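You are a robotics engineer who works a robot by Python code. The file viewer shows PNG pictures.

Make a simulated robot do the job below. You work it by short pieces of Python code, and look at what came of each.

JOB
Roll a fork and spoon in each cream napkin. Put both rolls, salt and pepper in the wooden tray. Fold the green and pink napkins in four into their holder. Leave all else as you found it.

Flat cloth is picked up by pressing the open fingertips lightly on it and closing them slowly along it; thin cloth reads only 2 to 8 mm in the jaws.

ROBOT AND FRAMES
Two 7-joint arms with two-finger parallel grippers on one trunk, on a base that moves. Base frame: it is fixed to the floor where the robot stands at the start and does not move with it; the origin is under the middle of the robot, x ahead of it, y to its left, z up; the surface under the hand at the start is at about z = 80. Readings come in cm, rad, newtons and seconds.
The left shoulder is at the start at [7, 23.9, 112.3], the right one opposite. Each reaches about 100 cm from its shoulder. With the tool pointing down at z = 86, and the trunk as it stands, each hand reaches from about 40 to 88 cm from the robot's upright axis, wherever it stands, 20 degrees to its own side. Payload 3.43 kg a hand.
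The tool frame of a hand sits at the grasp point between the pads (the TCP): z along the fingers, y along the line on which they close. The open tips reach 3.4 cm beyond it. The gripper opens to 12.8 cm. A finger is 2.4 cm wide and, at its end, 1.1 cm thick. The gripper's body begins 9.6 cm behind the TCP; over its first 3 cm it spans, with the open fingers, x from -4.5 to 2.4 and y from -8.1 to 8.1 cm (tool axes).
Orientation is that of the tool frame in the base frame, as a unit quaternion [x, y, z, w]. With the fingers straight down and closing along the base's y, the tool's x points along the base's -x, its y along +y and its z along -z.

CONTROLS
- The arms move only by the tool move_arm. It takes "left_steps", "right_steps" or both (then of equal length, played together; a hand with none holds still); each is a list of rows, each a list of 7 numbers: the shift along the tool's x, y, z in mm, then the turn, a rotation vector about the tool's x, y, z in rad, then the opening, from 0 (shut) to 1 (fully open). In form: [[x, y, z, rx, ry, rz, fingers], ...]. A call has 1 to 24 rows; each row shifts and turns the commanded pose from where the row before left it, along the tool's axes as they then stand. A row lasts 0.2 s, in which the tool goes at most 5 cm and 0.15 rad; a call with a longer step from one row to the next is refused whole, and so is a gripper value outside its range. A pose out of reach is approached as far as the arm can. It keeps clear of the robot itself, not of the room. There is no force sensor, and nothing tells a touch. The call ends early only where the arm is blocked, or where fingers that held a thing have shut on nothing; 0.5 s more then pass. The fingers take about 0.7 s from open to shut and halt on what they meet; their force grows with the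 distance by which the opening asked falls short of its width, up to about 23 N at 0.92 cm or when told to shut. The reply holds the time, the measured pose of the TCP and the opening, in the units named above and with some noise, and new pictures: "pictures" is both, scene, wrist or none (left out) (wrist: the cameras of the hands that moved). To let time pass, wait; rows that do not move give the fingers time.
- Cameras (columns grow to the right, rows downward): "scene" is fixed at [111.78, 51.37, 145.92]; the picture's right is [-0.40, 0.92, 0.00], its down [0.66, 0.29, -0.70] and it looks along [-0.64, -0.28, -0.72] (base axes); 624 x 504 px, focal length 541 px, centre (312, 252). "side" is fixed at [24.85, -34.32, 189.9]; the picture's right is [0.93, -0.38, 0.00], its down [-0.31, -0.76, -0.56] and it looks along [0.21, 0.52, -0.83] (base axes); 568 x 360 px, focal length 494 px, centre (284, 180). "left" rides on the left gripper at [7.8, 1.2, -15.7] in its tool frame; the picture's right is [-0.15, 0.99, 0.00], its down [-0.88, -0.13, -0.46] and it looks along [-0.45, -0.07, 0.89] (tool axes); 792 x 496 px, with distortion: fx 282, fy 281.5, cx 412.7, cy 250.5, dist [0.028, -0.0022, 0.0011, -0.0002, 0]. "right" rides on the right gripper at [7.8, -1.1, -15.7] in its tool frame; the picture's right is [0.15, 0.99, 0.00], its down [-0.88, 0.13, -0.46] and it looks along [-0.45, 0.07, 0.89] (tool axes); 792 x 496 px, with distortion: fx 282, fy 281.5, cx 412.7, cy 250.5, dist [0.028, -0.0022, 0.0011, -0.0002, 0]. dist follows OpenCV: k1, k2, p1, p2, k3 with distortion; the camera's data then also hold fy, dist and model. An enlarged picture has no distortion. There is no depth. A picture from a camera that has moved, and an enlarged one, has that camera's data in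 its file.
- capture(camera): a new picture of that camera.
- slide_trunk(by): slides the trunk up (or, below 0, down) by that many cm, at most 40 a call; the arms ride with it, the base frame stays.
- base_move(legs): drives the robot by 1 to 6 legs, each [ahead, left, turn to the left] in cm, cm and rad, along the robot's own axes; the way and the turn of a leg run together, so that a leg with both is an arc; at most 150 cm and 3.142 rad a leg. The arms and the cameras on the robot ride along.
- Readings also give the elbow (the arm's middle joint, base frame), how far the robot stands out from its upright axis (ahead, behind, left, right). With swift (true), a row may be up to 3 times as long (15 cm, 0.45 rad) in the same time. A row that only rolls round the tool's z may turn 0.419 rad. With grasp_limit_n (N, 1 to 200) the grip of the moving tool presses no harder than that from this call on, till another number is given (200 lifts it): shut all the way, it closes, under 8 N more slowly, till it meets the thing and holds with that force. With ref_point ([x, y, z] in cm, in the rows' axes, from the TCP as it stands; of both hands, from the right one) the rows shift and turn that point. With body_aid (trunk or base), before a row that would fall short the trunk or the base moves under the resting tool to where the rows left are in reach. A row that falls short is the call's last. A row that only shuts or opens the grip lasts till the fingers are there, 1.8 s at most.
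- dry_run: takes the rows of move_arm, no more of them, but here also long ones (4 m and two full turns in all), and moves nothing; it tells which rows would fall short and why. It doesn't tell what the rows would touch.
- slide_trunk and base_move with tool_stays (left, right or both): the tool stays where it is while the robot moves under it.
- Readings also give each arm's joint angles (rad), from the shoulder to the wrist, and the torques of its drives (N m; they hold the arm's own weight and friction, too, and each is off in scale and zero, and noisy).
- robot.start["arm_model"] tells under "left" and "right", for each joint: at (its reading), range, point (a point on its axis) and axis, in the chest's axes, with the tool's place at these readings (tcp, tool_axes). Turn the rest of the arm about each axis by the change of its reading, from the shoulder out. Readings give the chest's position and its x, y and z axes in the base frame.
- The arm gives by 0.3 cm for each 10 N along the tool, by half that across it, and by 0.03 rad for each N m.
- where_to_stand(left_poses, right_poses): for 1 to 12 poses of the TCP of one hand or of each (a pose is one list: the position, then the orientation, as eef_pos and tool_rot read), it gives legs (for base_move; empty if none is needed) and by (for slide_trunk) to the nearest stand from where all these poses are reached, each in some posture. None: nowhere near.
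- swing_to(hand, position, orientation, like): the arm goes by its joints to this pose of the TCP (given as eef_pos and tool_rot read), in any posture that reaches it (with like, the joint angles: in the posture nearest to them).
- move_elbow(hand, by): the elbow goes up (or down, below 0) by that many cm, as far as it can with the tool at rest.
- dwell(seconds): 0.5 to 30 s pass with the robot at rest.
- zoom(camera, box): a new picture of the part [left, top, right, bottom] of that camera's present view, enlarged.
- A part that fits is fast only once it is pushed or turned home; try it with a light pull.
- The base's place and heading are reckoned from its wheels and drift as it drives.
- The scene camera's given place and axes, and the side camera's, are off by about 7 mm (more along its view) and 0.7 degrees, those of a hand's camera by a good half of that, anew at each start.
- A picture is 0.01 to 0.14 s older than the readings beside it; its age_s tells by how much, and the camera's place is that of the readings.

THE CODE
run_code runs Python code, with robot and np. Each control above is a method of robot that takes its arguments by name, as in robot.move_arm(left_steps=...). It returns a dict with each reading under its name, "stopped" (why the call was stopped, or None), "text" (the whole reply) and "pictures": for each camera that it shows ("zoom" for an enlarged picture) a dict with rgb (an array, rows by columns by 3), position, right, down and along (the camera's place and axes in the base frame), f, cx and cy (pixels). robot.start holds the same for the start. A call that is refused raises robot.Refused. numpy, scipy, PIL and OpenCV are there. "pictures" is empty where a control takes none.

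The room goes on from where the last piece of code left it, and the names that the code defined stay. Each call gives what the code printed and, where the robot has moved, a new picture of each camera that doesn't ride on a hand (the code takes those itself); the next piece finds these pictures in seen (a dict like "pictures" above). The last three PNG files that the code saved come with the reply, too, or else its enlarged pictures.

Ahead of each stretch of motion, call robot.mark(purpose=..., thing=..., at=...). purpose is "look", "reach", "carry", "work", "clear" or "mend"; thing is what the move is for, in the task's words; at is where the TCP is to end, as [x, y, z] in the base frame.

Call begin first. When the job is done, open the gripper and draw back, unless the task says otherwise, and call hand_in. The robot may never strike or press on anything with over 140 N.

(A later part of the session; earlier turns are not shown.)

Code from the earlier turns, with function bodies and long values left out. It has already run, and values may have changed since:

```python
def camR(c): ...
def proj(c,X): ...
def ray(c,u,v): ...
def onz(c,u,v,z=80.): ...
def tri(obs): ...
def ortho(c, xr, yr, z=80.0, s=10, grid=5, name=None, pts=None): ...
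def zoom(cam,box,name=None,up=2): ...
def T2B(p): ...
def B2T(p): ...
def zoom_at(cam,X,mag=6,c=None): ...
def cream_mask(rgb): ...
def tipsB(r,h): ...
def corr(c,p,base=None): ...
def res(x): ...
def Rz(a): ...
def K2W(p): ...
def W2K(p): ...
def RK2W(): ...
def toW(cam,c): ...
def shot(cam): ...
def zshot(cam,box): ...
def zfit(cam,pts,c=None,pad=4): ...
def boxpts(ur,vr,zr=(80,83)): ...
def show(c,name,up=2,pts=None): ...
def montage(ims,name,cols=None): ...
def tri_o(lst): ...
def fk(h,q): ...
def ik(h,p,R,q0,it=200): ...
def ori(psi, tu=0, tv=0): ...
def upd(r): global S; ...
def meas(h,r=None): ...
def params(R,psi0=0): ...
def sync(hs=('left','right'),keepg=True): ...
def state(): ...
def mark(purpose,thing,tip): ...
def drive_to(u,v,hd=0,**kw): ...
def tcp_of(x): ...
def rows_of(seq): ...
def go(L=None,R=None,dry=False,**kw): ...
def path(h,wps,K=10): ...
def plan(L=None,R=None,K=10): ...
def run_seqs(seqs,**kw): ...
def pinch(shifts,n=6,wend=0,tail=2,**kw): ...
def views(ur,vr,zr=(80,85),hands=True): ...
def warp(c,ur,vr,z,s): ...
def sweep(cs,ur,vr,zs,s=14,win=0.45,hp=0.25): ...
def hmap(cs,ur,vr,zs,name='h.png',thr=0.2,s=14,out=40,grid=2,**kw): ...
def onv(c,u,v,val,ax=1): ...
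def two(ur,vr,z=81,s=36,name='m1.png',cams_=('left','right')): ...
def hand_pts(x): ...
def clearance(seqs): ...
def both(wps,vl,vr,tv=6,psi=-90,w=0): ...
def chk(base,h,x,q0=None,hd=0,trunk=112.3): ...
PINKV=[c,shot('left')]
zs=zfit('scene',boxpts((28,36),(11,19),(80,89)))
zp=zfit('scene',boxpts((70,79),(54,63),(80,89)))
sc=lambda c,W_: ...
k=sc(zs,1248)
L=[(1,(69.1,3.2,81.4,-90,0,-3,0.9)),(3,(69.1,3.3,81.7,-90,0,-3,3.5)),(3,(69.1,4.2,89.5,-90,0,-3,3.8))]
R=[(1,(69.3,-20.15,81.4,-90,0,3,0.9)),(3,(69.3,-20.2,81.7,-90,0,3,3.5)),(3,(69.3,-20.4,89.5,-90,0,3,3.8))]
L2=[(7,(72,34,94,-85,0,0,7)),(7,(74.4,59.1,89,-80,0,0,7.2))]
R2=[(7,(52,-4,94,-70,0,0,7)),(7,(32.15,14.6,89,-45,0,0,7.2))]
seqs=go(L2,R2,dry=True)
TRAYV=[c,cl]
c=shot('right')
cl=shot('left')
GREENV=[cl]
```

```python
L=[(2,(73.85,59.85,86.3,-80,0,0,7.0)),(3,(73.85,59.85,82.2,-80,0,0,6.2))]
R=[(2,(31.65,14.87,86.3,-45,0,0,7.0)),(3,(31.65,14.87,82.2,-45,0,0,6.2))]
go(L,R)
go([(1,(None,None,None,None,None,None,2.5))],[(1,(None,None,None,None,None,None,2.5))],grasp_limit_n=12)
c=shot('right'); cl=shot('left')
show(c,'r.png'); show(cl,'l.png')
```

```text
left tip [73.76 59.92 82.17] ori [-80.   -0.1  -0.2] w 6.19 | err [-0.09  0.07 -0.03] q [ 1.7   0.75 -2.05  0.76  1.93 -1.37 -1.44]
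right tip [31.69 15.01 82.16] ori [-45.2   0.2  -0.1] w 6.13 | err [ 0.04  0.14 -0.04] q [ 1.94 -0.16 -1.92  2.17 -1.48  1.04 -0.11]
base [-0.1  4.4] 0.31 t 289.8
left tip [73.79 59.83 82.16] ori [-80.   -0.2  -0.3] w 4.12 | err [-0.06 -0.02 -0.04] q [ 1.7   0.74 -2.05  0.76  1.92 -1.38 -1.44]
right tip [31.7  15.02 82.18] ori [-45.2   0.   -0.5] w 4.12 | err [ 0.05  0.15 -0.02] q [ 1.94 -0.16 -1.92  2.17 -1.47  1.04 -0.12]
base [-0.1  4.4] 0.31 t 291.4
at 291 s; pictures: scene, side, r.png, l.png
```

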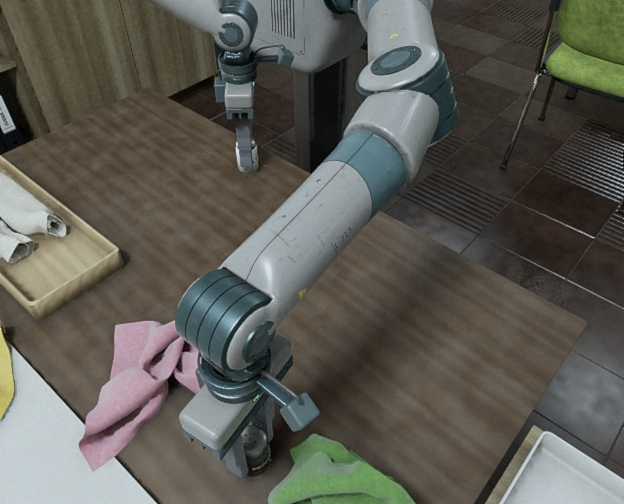

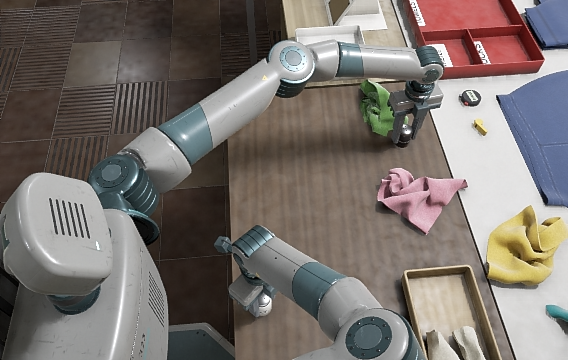

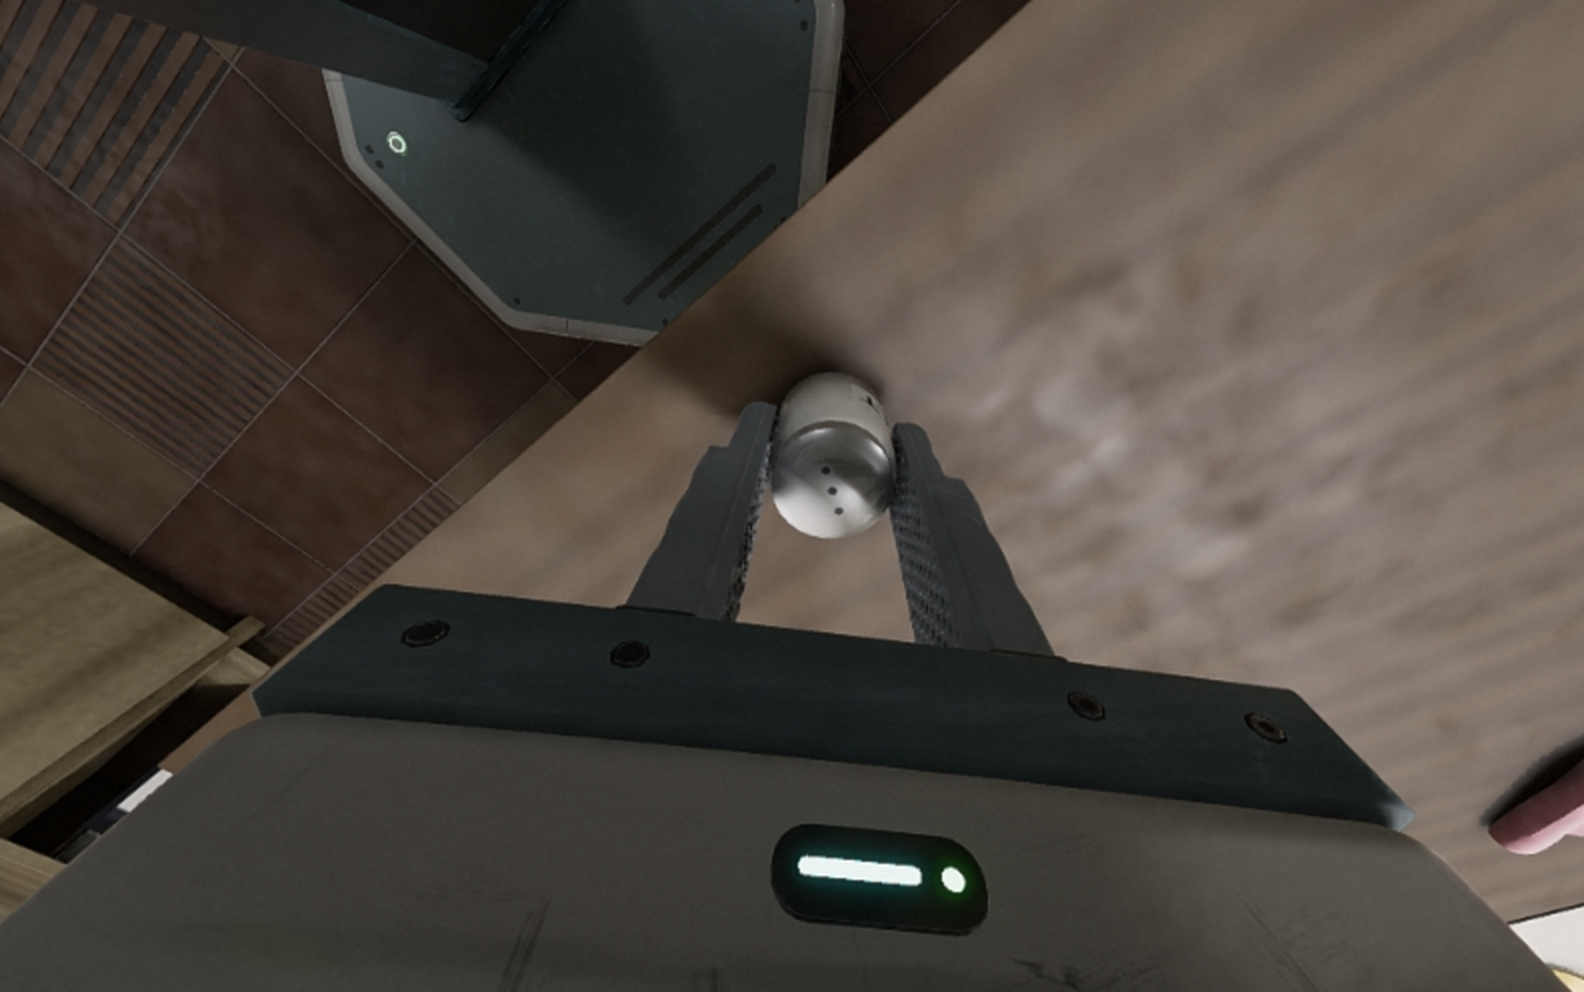

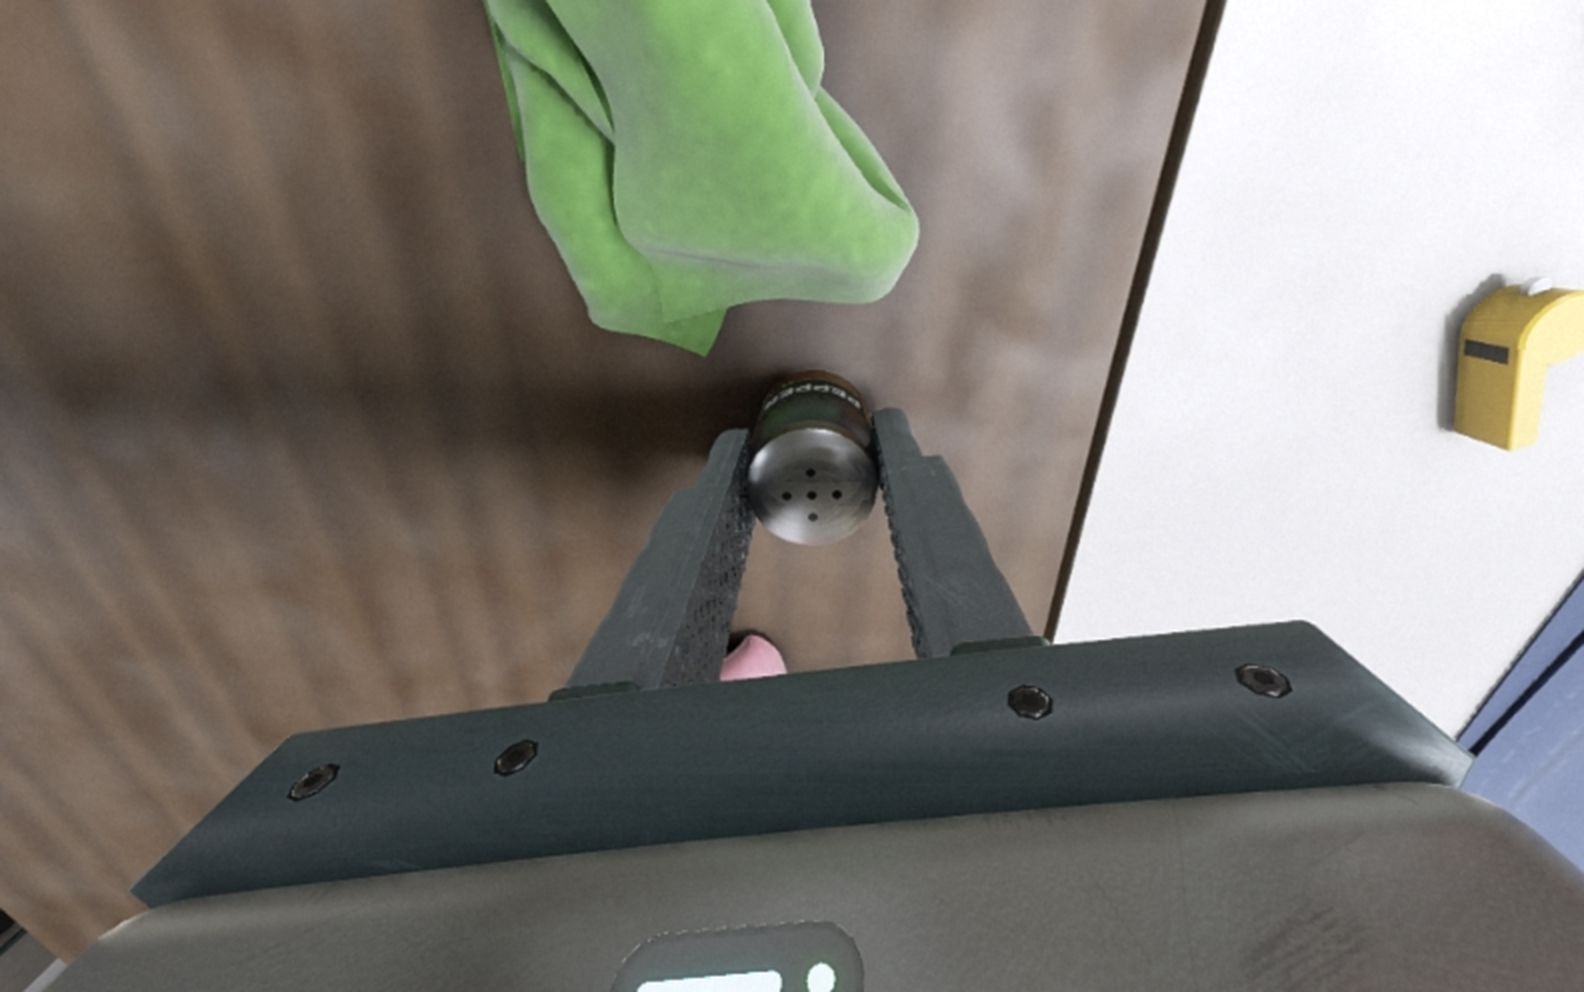

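```python
mark('carry','salt (right hand), pepper (left hand)',(69.7,12.7,82.7))
L=[(3,(73.8,59.3,90.5,-78,0,0,2.5)),(10,(72,38,95,-35,0,0,2.5)),(4,())]
R=[(3,(33,14.8,88,-45,0,0,2.5)),(10,(69.5,12.7,88.5,-25,0,0,2.5)),(4,(69.7,12.7,82.72,-25,0,0,2.5))]
seqs=go(L,R,dry=True); print(clearance(seqs))
go(L,R)
c=shot('right'); cl=shot('left'); PINKV.append(cl)
show(c,'r.png'); show(cl,'l.png')
```

```text
left rows 18 max step 33.0 0.092
right rows 18 max step 44.4 0.044
every row is in reach
[45.6 45.4 44.9 44.3 42.8 39.7 35.5 30.7 26.1 21.6 17.3 13.5 10.8  9.4
  9.1  9.2  9.6 10.4 11.4]
left tip [71.92 38.   95.04] ori [-35.   -0.2  -0.1] w 4.12 | err [-0.08  0.    0.04] q [ 2.    0.64 -2.09  1.26  1.97 -1.44 -0.11]
right tip [69.79 12.82 82.63] ori [-25.1  -0.1  -0.2] w 4.1 | err [ 0.09  0.12 -0.09] q [ 1.68 -0.06 -1.88  1.02 -1.31  1.36 -1.67]
base [-0.1  4.4] 0.31 t 296.1
at 296 s; pictures: scene, side, r.png, l.png
```

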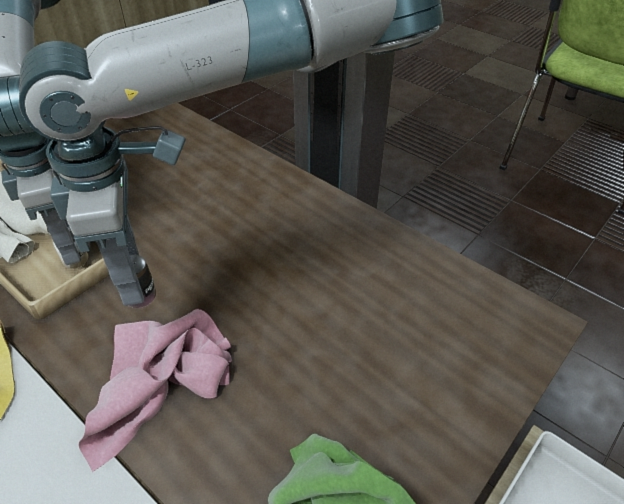

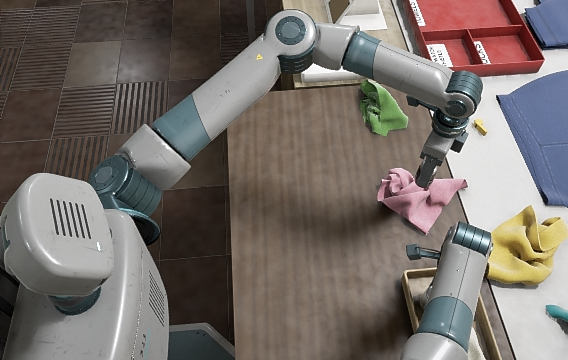

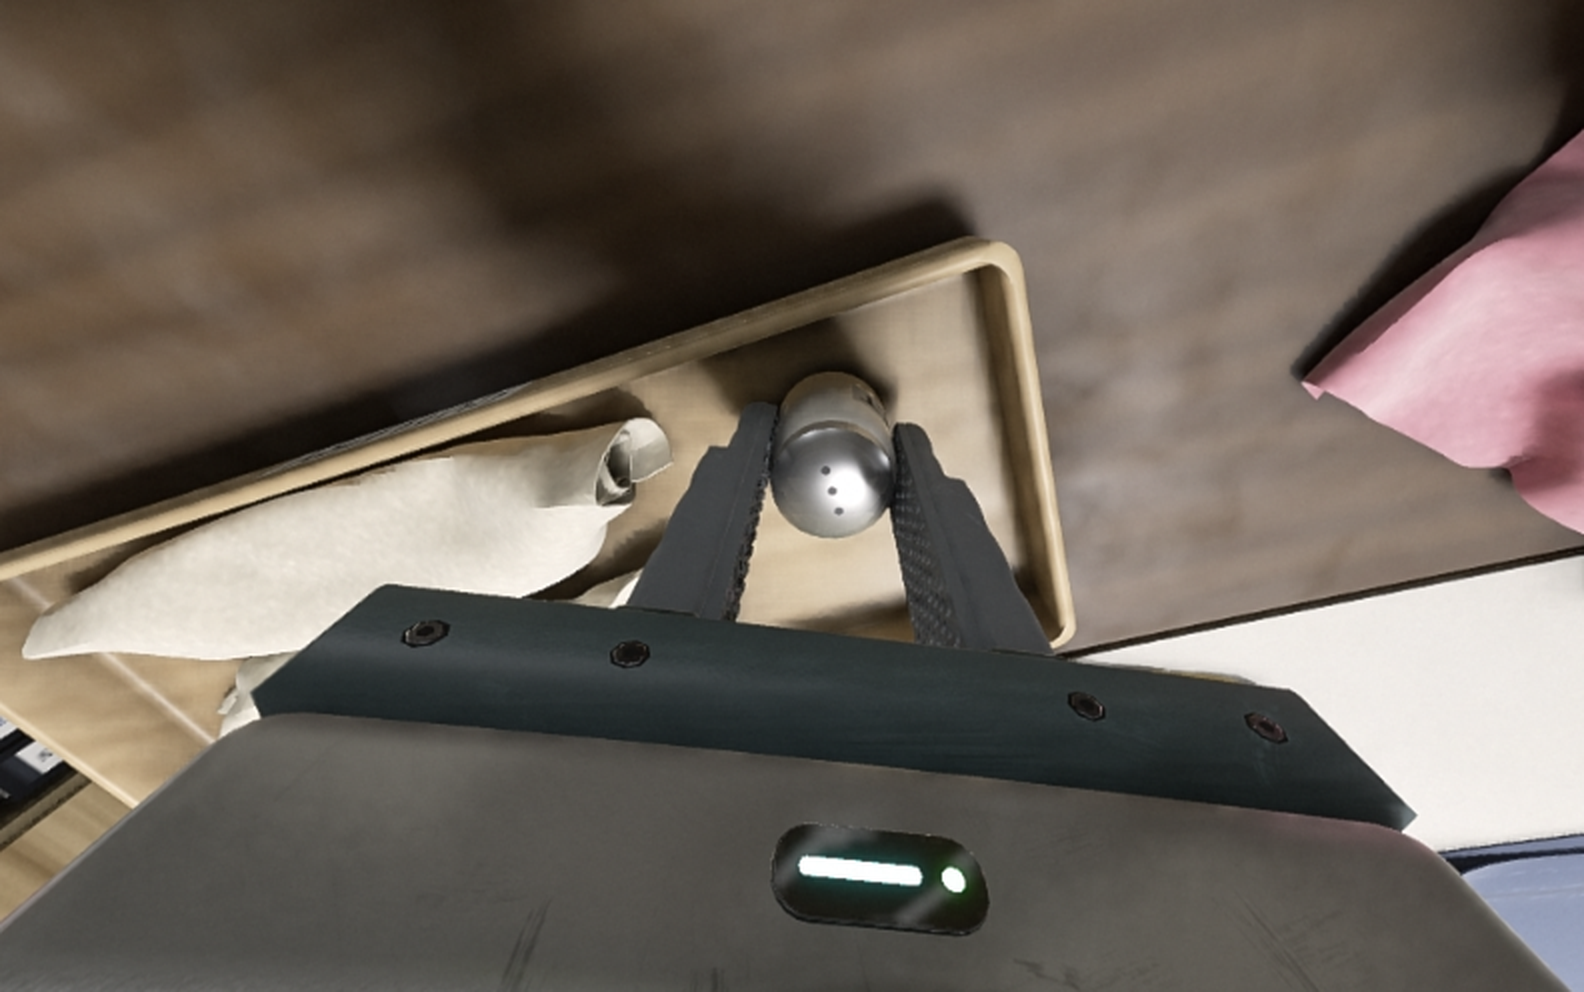

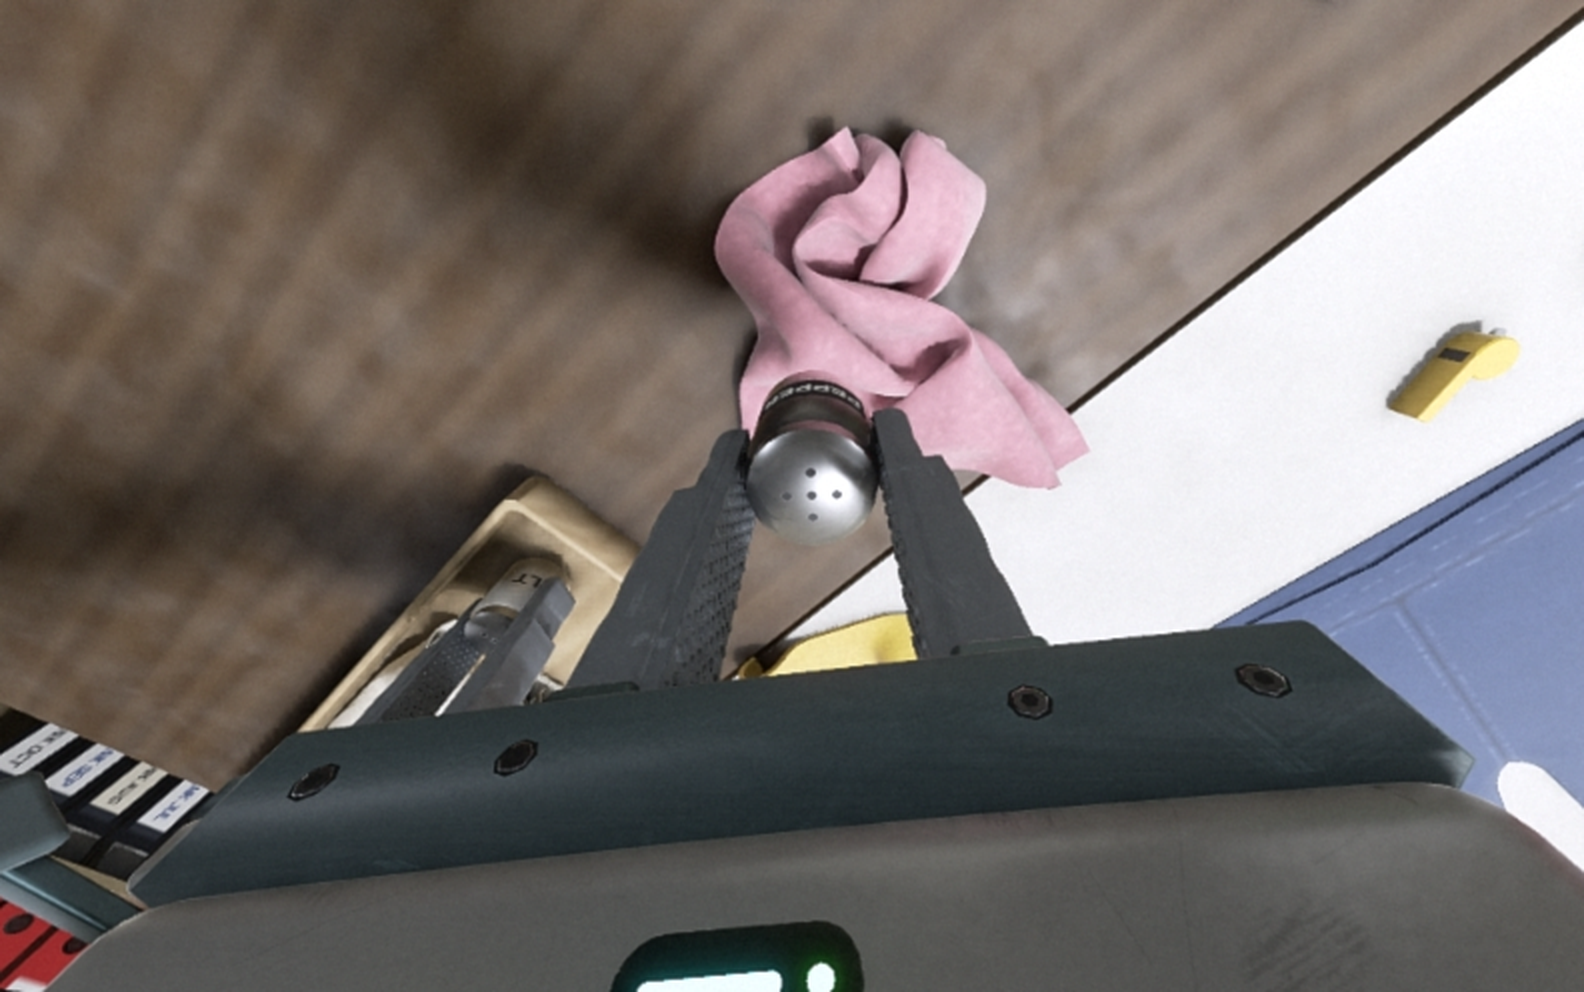

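```python
zl=zfit('left',boxpts((62,89),(28,52),(80,83))); show(zl,'z1.png'); PINKV.append(zl)
zs=zfit('scene',boxpts((62,89),(27,52),(80,84))); show(zs,'z2.png'); PINKV.append(zs)
zd=zfit('side',boxpts((62,89),(27,52),(80,84))); show(zd,'z3.png'); PINKV.append(zd)
```

```text
at 296 s; pictures: z1.png, z2.png, z3.png
```

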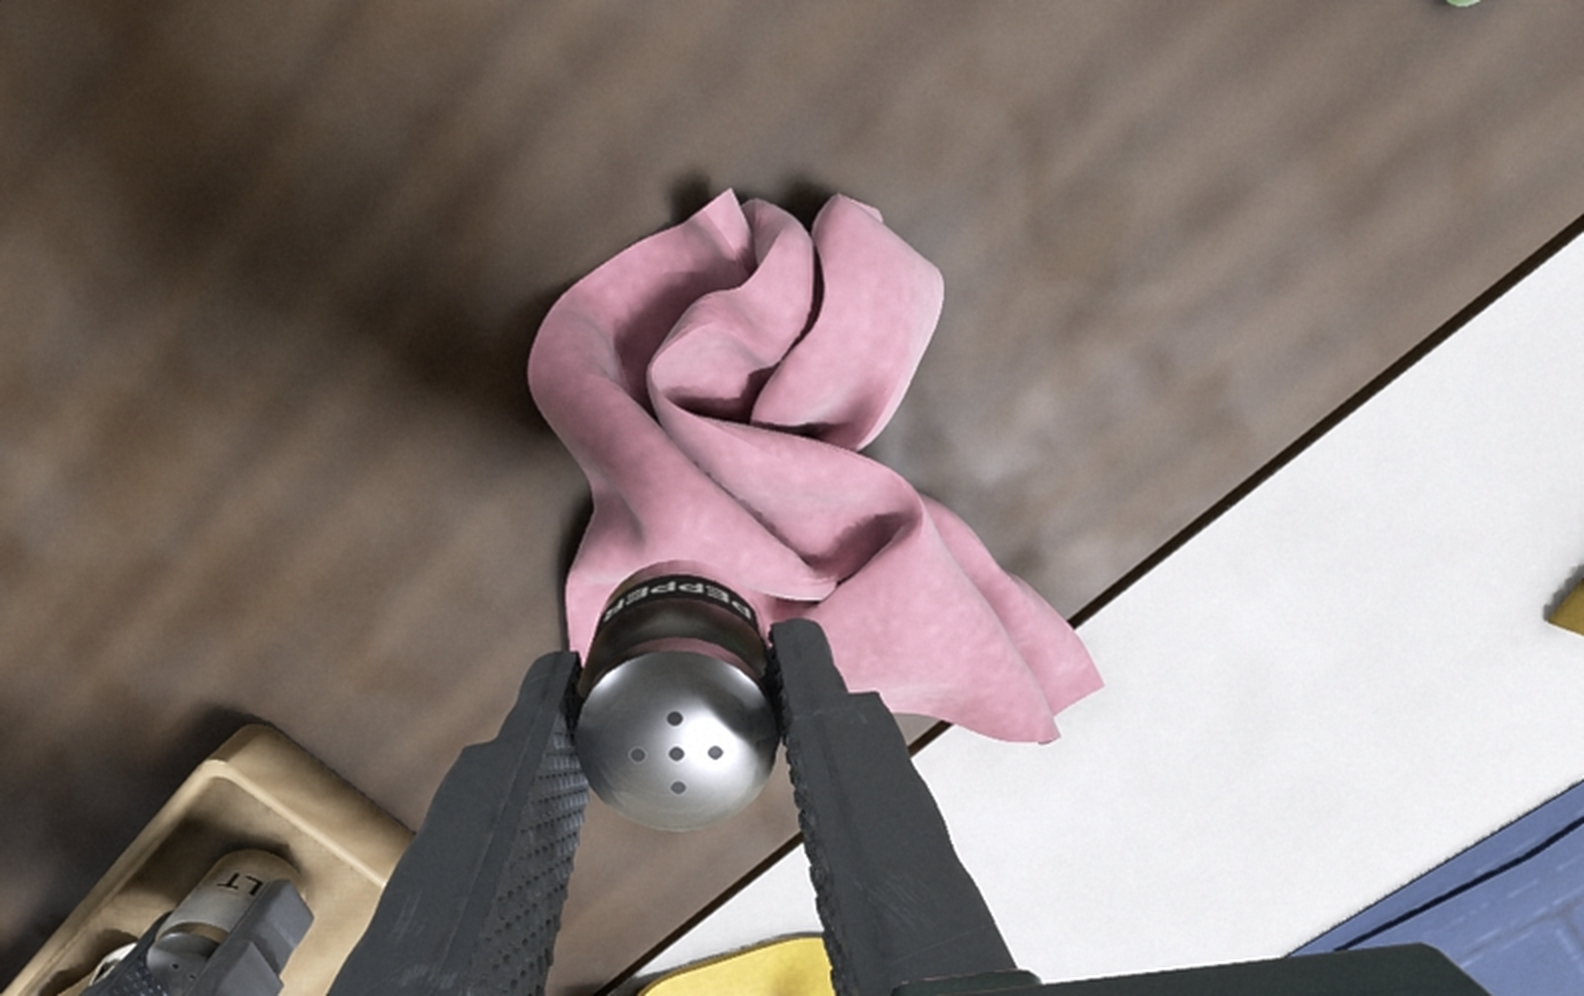

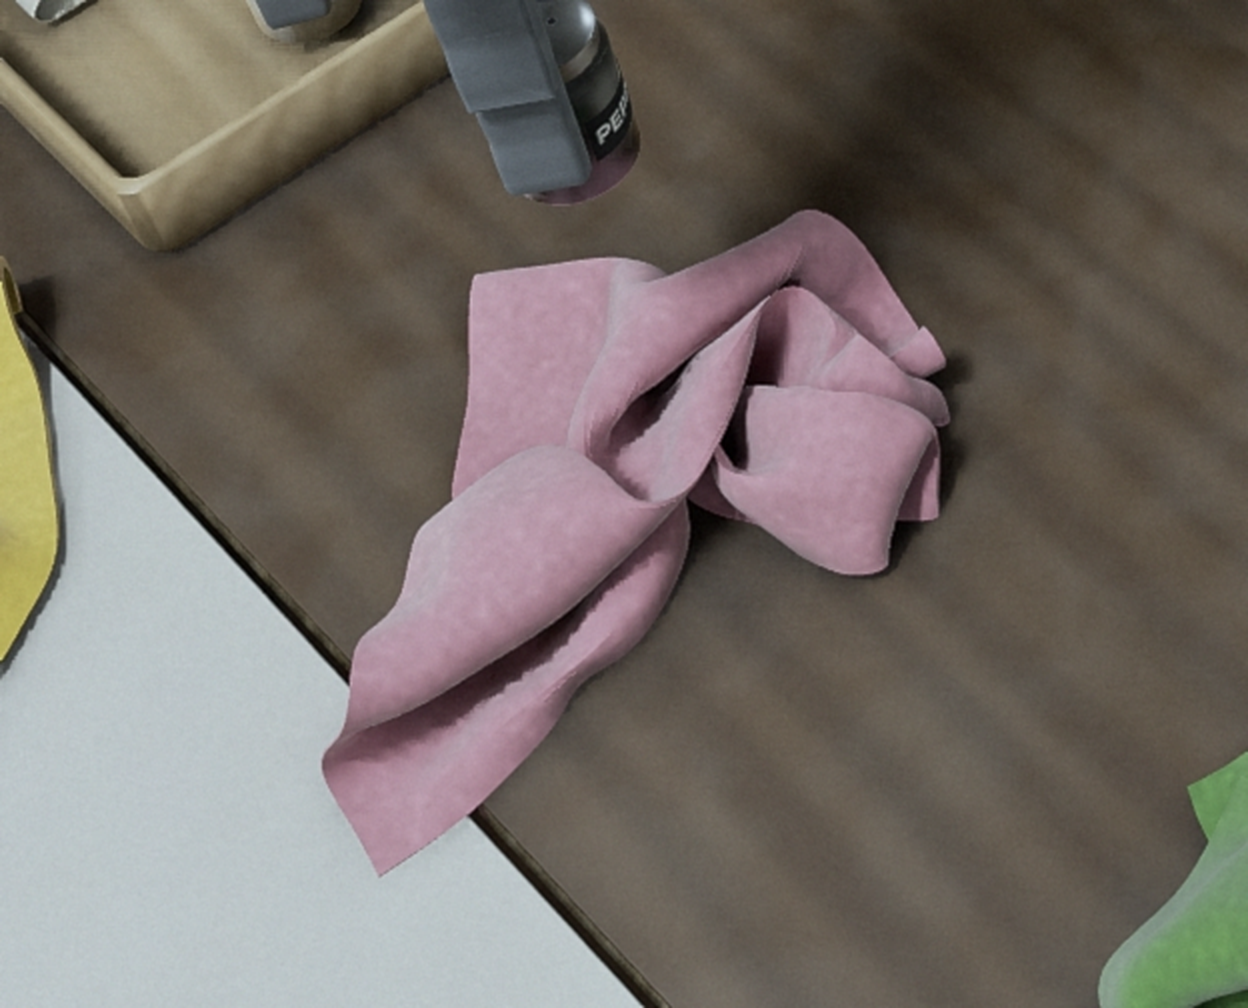

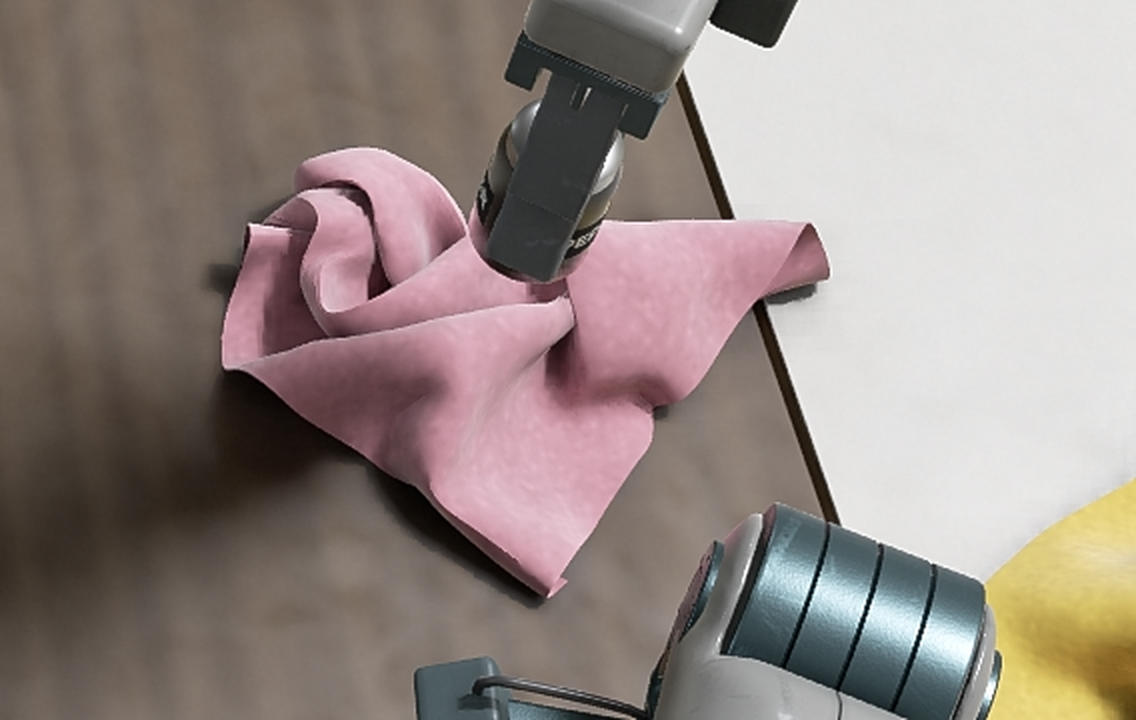

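```python
mark('clear','salt',(56,-14,96))
R=[(1,(69.7,12.7,82.55,-25,0,0,2.5)),(2,(69.7,12.7,82.55,-25,0,0,5.8)),(1,()),(3,(69.6,12.5,90,-25,0,0,6.0))]
go(None,R)
mark('carry','pepper',(76.0,12.7,82.6))
R=[(8,(56,-14,96,-45,0,0,4.0)),(6,())]
L=[(2,(72.3,36.5,95,-33,0,0,2.5)),(7,(76.0,13.2,90,-5,0,0,2.5)),(5,(76.1,12.7,82.62,-5,0,0,2.5))]
seqs=go(L,R,dry=True); print(clearance(seqs))
```

```text
left tip [71.93 38.   95.02] ori [-35.   -0.2  -0.1] w 4.12 | err [-0.07  0.    0.02] q [ 1.99  0.64 -2.09  1.26  1.97 -1.44 -0.11]
right tip [69.65 12.61 89.97] ori [-25.1  -0.   -0.3] w 5.81 | err [ 0.05  0.11 -0.03] q [ 1.79 -0.05 -1.85  1.03 -1.24  1.44 -1.68]
base [-0.1  4.4] 0.31 t 298.1
left rows 15 max step 45.0 0.093
right rows 15 max step 45.0 0.052
every row is in reach
[ 9.3 12.8 16.2 19.4 21.5 22.5 22.1 20.8 19.4 18.1 17.5 17.5 17.6 17.9
 18.  18.2]
at 298 s; pictures: scene, side
```

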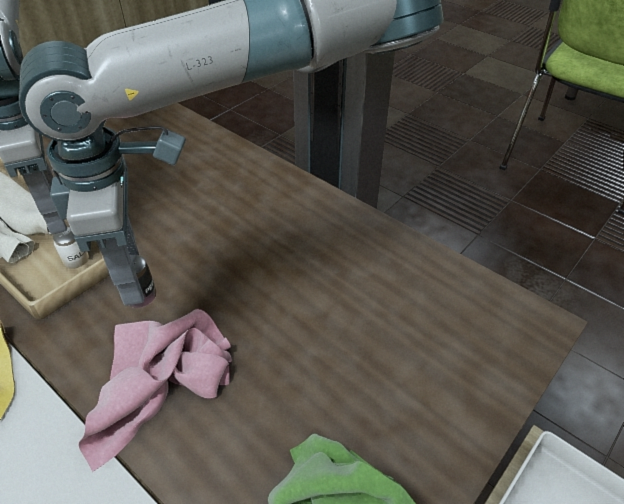

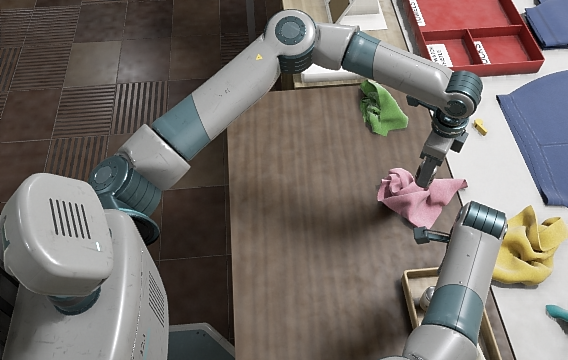

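```python
go(L,R)
cl=shot('left'); show(cl,'l.png')
```

```text
left tip [76.12 12.73 82.66] ori [-4.8 -0.1 -0.2] w 4.1 | err [0.02 0.03 0.04] q [ 1.78  0.15 -2.14  1.01  2.06 -1.24  0.63]
right tip [ 56.04 -13.88  96.  ] ori [-45.   -0.2  -0.1] w 4.02 | err [0.04 0.12 0.  ] q [ 2.04  0.66 -1.91  1.92 -1.24  1.41 -1.18]
base [-0.1  4.4] 0.31 t 302.4
at 302 s; pictures: scene, side, l.png
```

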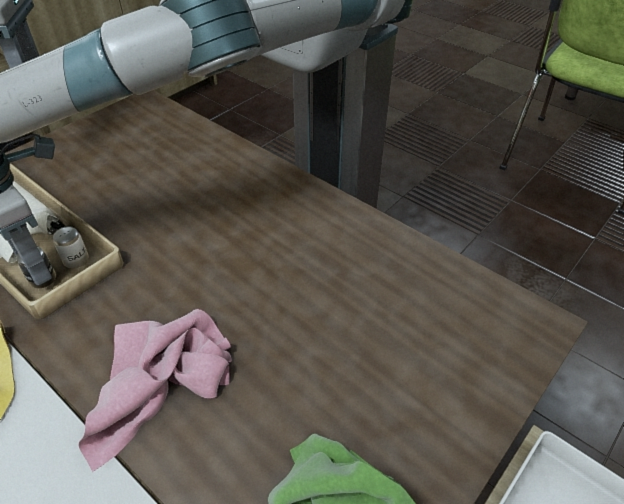

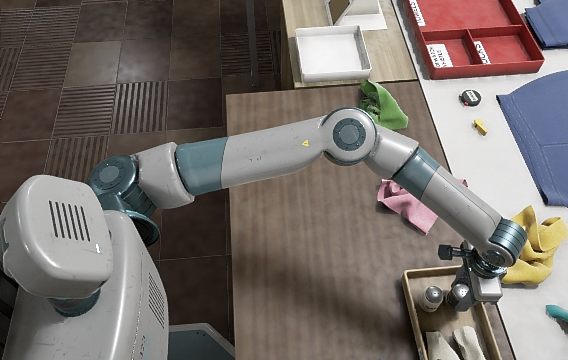

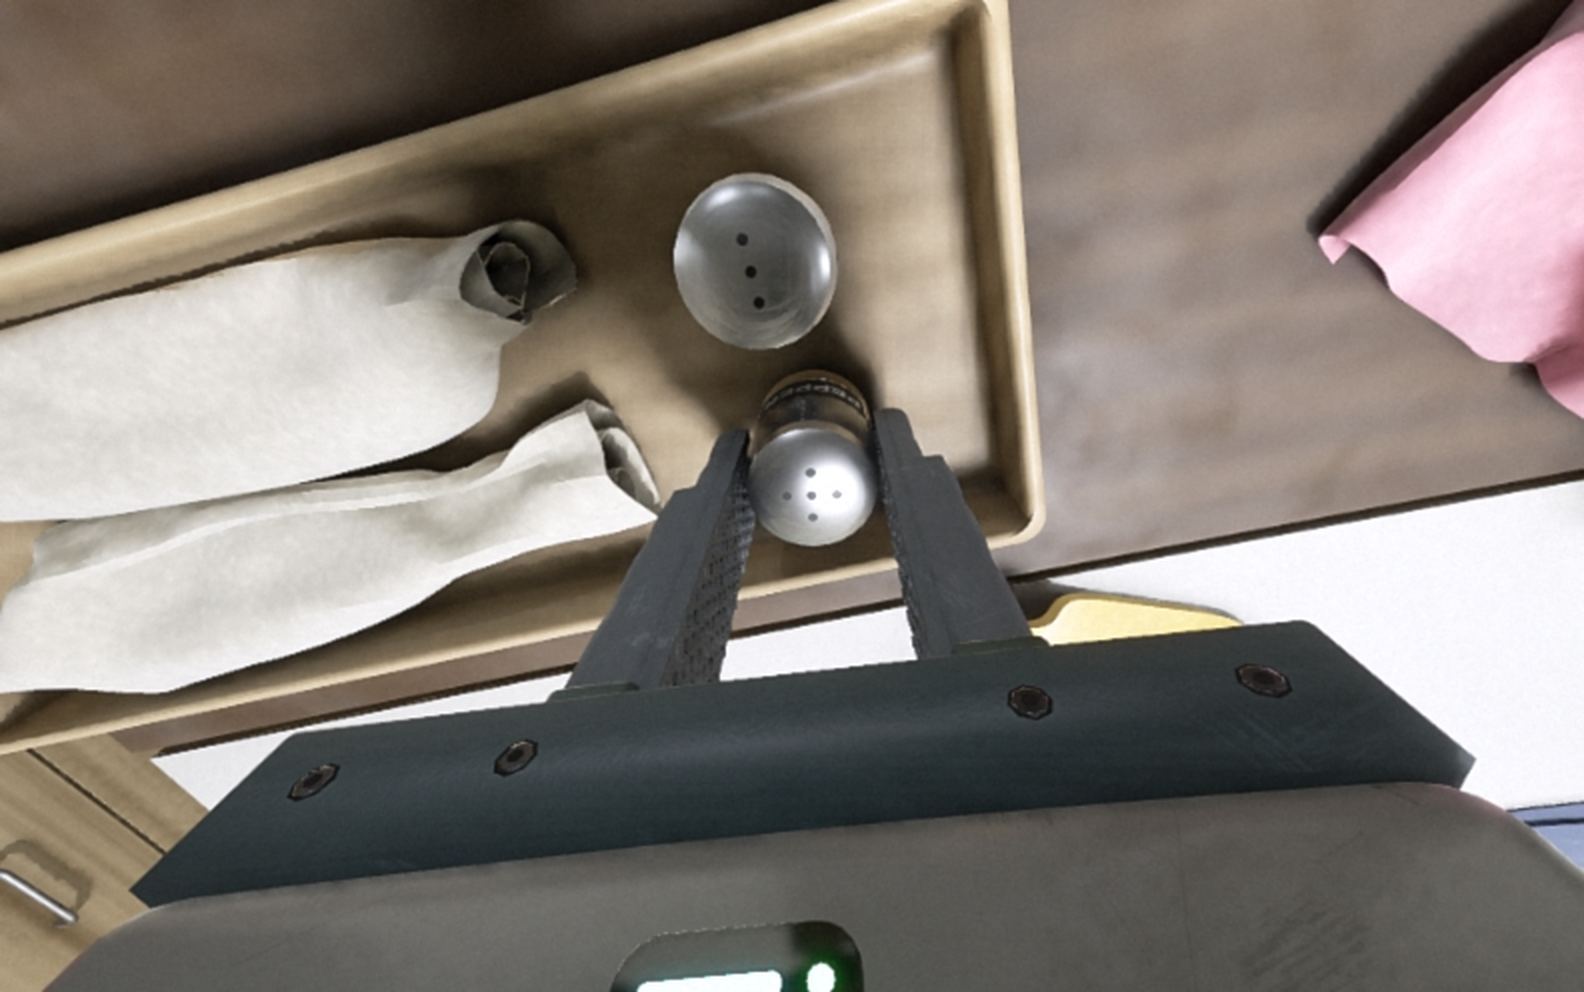

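```python
mark('clear','pepper',(75,13.5,93))
L=[(1,(76.1,12.7,82.58,-5,0,0,2.5)),(2,(76.1,12.7,82.58,-5,0,0,5.8)),(1,()),(3,(76.0,12.7,90.5,-5,0,0,6.0))]
zd=zfit('side',boxpts((60,82),(58,88),(80,84))); show(zd,'z1.png'); GREENV.append(zd)
zs=zfit('scene',boxpts((60,82),(58,86),(80,84))); show(zs,'z2.png'); GREENV.append(zs)
zh=zfit('side',boxpts((44,72),(82,112),(76,86))); show(zh,'z3.png')
go(L,None)
TRAYV.append(shot('left'))
```

```text
left tip [76.   12.73 90.49] ori [-4.8 -0.2 -0.1] w 5.81 | err [-0.    0.03 -0.01] q [ 1.88  0.16 -2.11  1.    2.1  -1.35  0.62]
right tip [ 56.05 -13.89  95.98] ori [-45.   -0.2  -0.1] w 4.02 | err [ 0.05  0.11 -0.02] q [ 2.04  0.66 -1.92  1.92 -1.24  1.41 -1.18]
base [-0.1  4.4] 0.31 t 304.4
at 304 s; pictures: scene, side, z1.png, z2.png, z3.png
```

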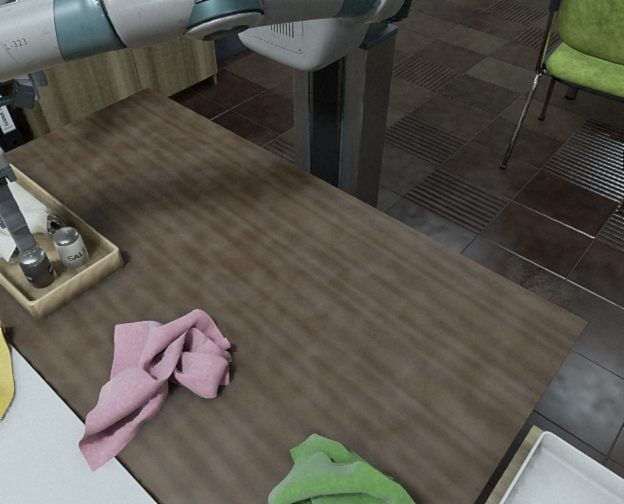

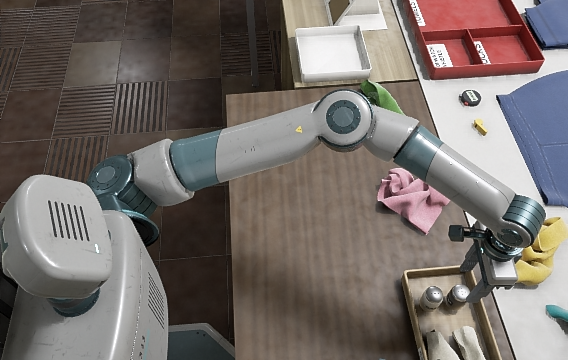

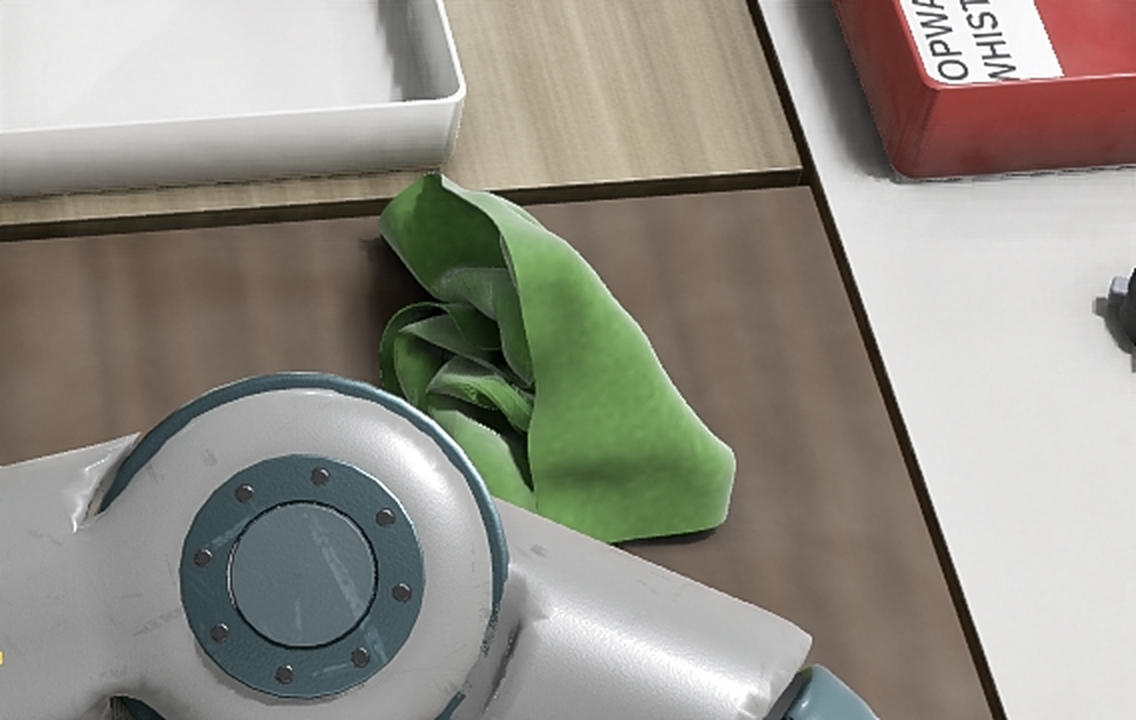

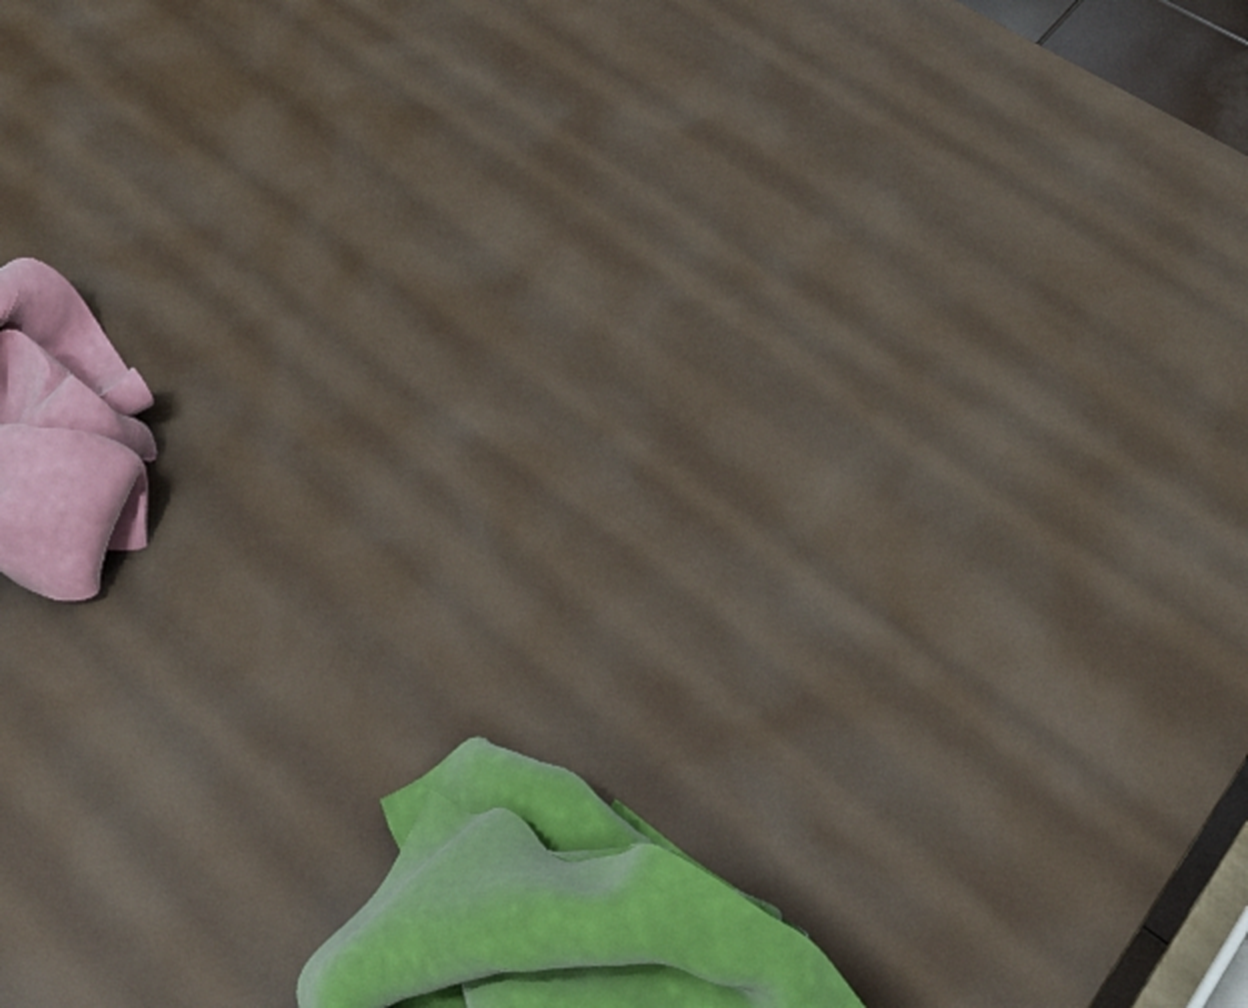

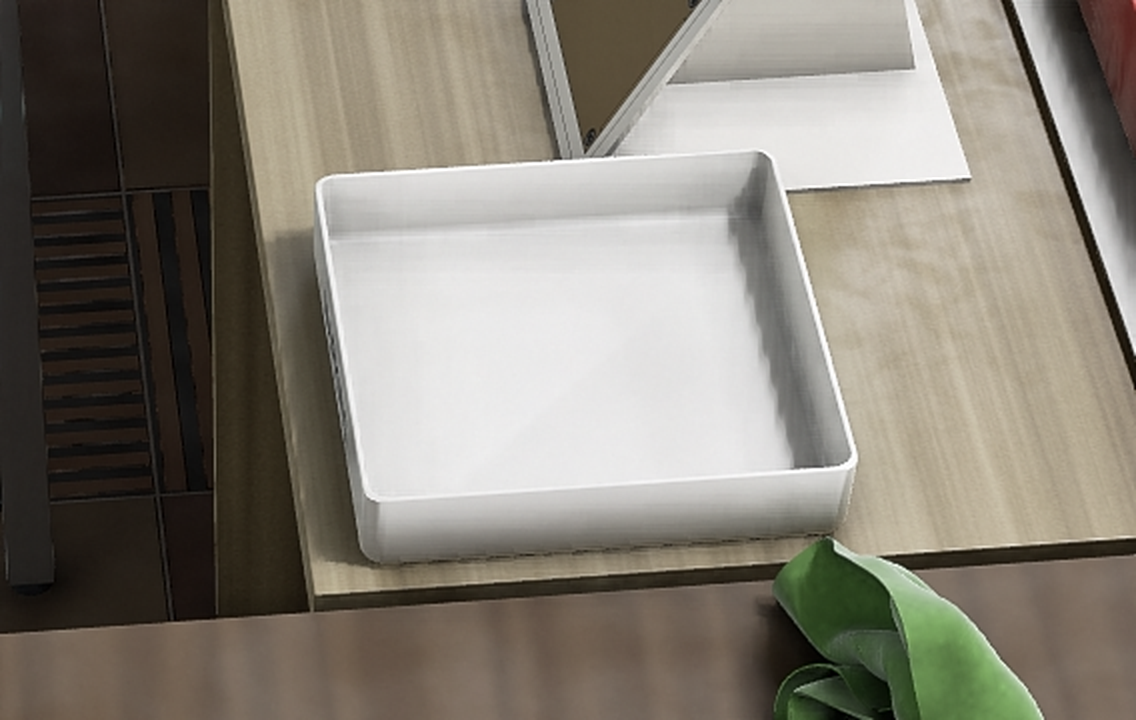

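```python
mark('reach','green napkin',(67,76,99))
go([(5,(70,25.4,99,0,0,0,4.0))],None)
drive_to(-3,55)
state()
cl=shot('left'); c=shot('right'); show(cl,'l.png'); show(c,'r.png')
GREENV.append(cl); PINKV.append(c)
```

```text
left tip [69.96 25.47 98.99] ori [0.3 0.  0. ] w 4.01 | err [-0.04  0.07 -0.01] q [ 2.1   0.47 -2.14  1.35  2.1  -1.39  0.71]
right tip [ 56.05 -13.84  95.99] ori [-45.   -0.2  -0.1] w 4.02 | err [ 0.05  0.16 -0.01] q [ 2.04  0.66 -1.91  1.92 -1.23  1.41 -1.18]
base [-0.1  4.4] 0.31 t 306.2
leg [-2.732e+00  5.065e+01 -5.000e-03]
left tip [67.12 76.27 99.03] ori [-0.1  0.   0. ] w 4.01 | err [0. 0. 0.] q [ 2.1   0.47 -2.14  1.35  2.1  -1.4   0.71]
right tip [53.   37.02 95.99] ori [-45.3  -0.2  -0.1] w 4.02 | err [0. 0. 0.] q [ 2.04  0.66 -1.91  1.92 -1.24  1.41 -1.18]
base [-2.8 55. ] -0.09 t 309.3
at 309 s; pictures: scene, side, l.png, r.png
```

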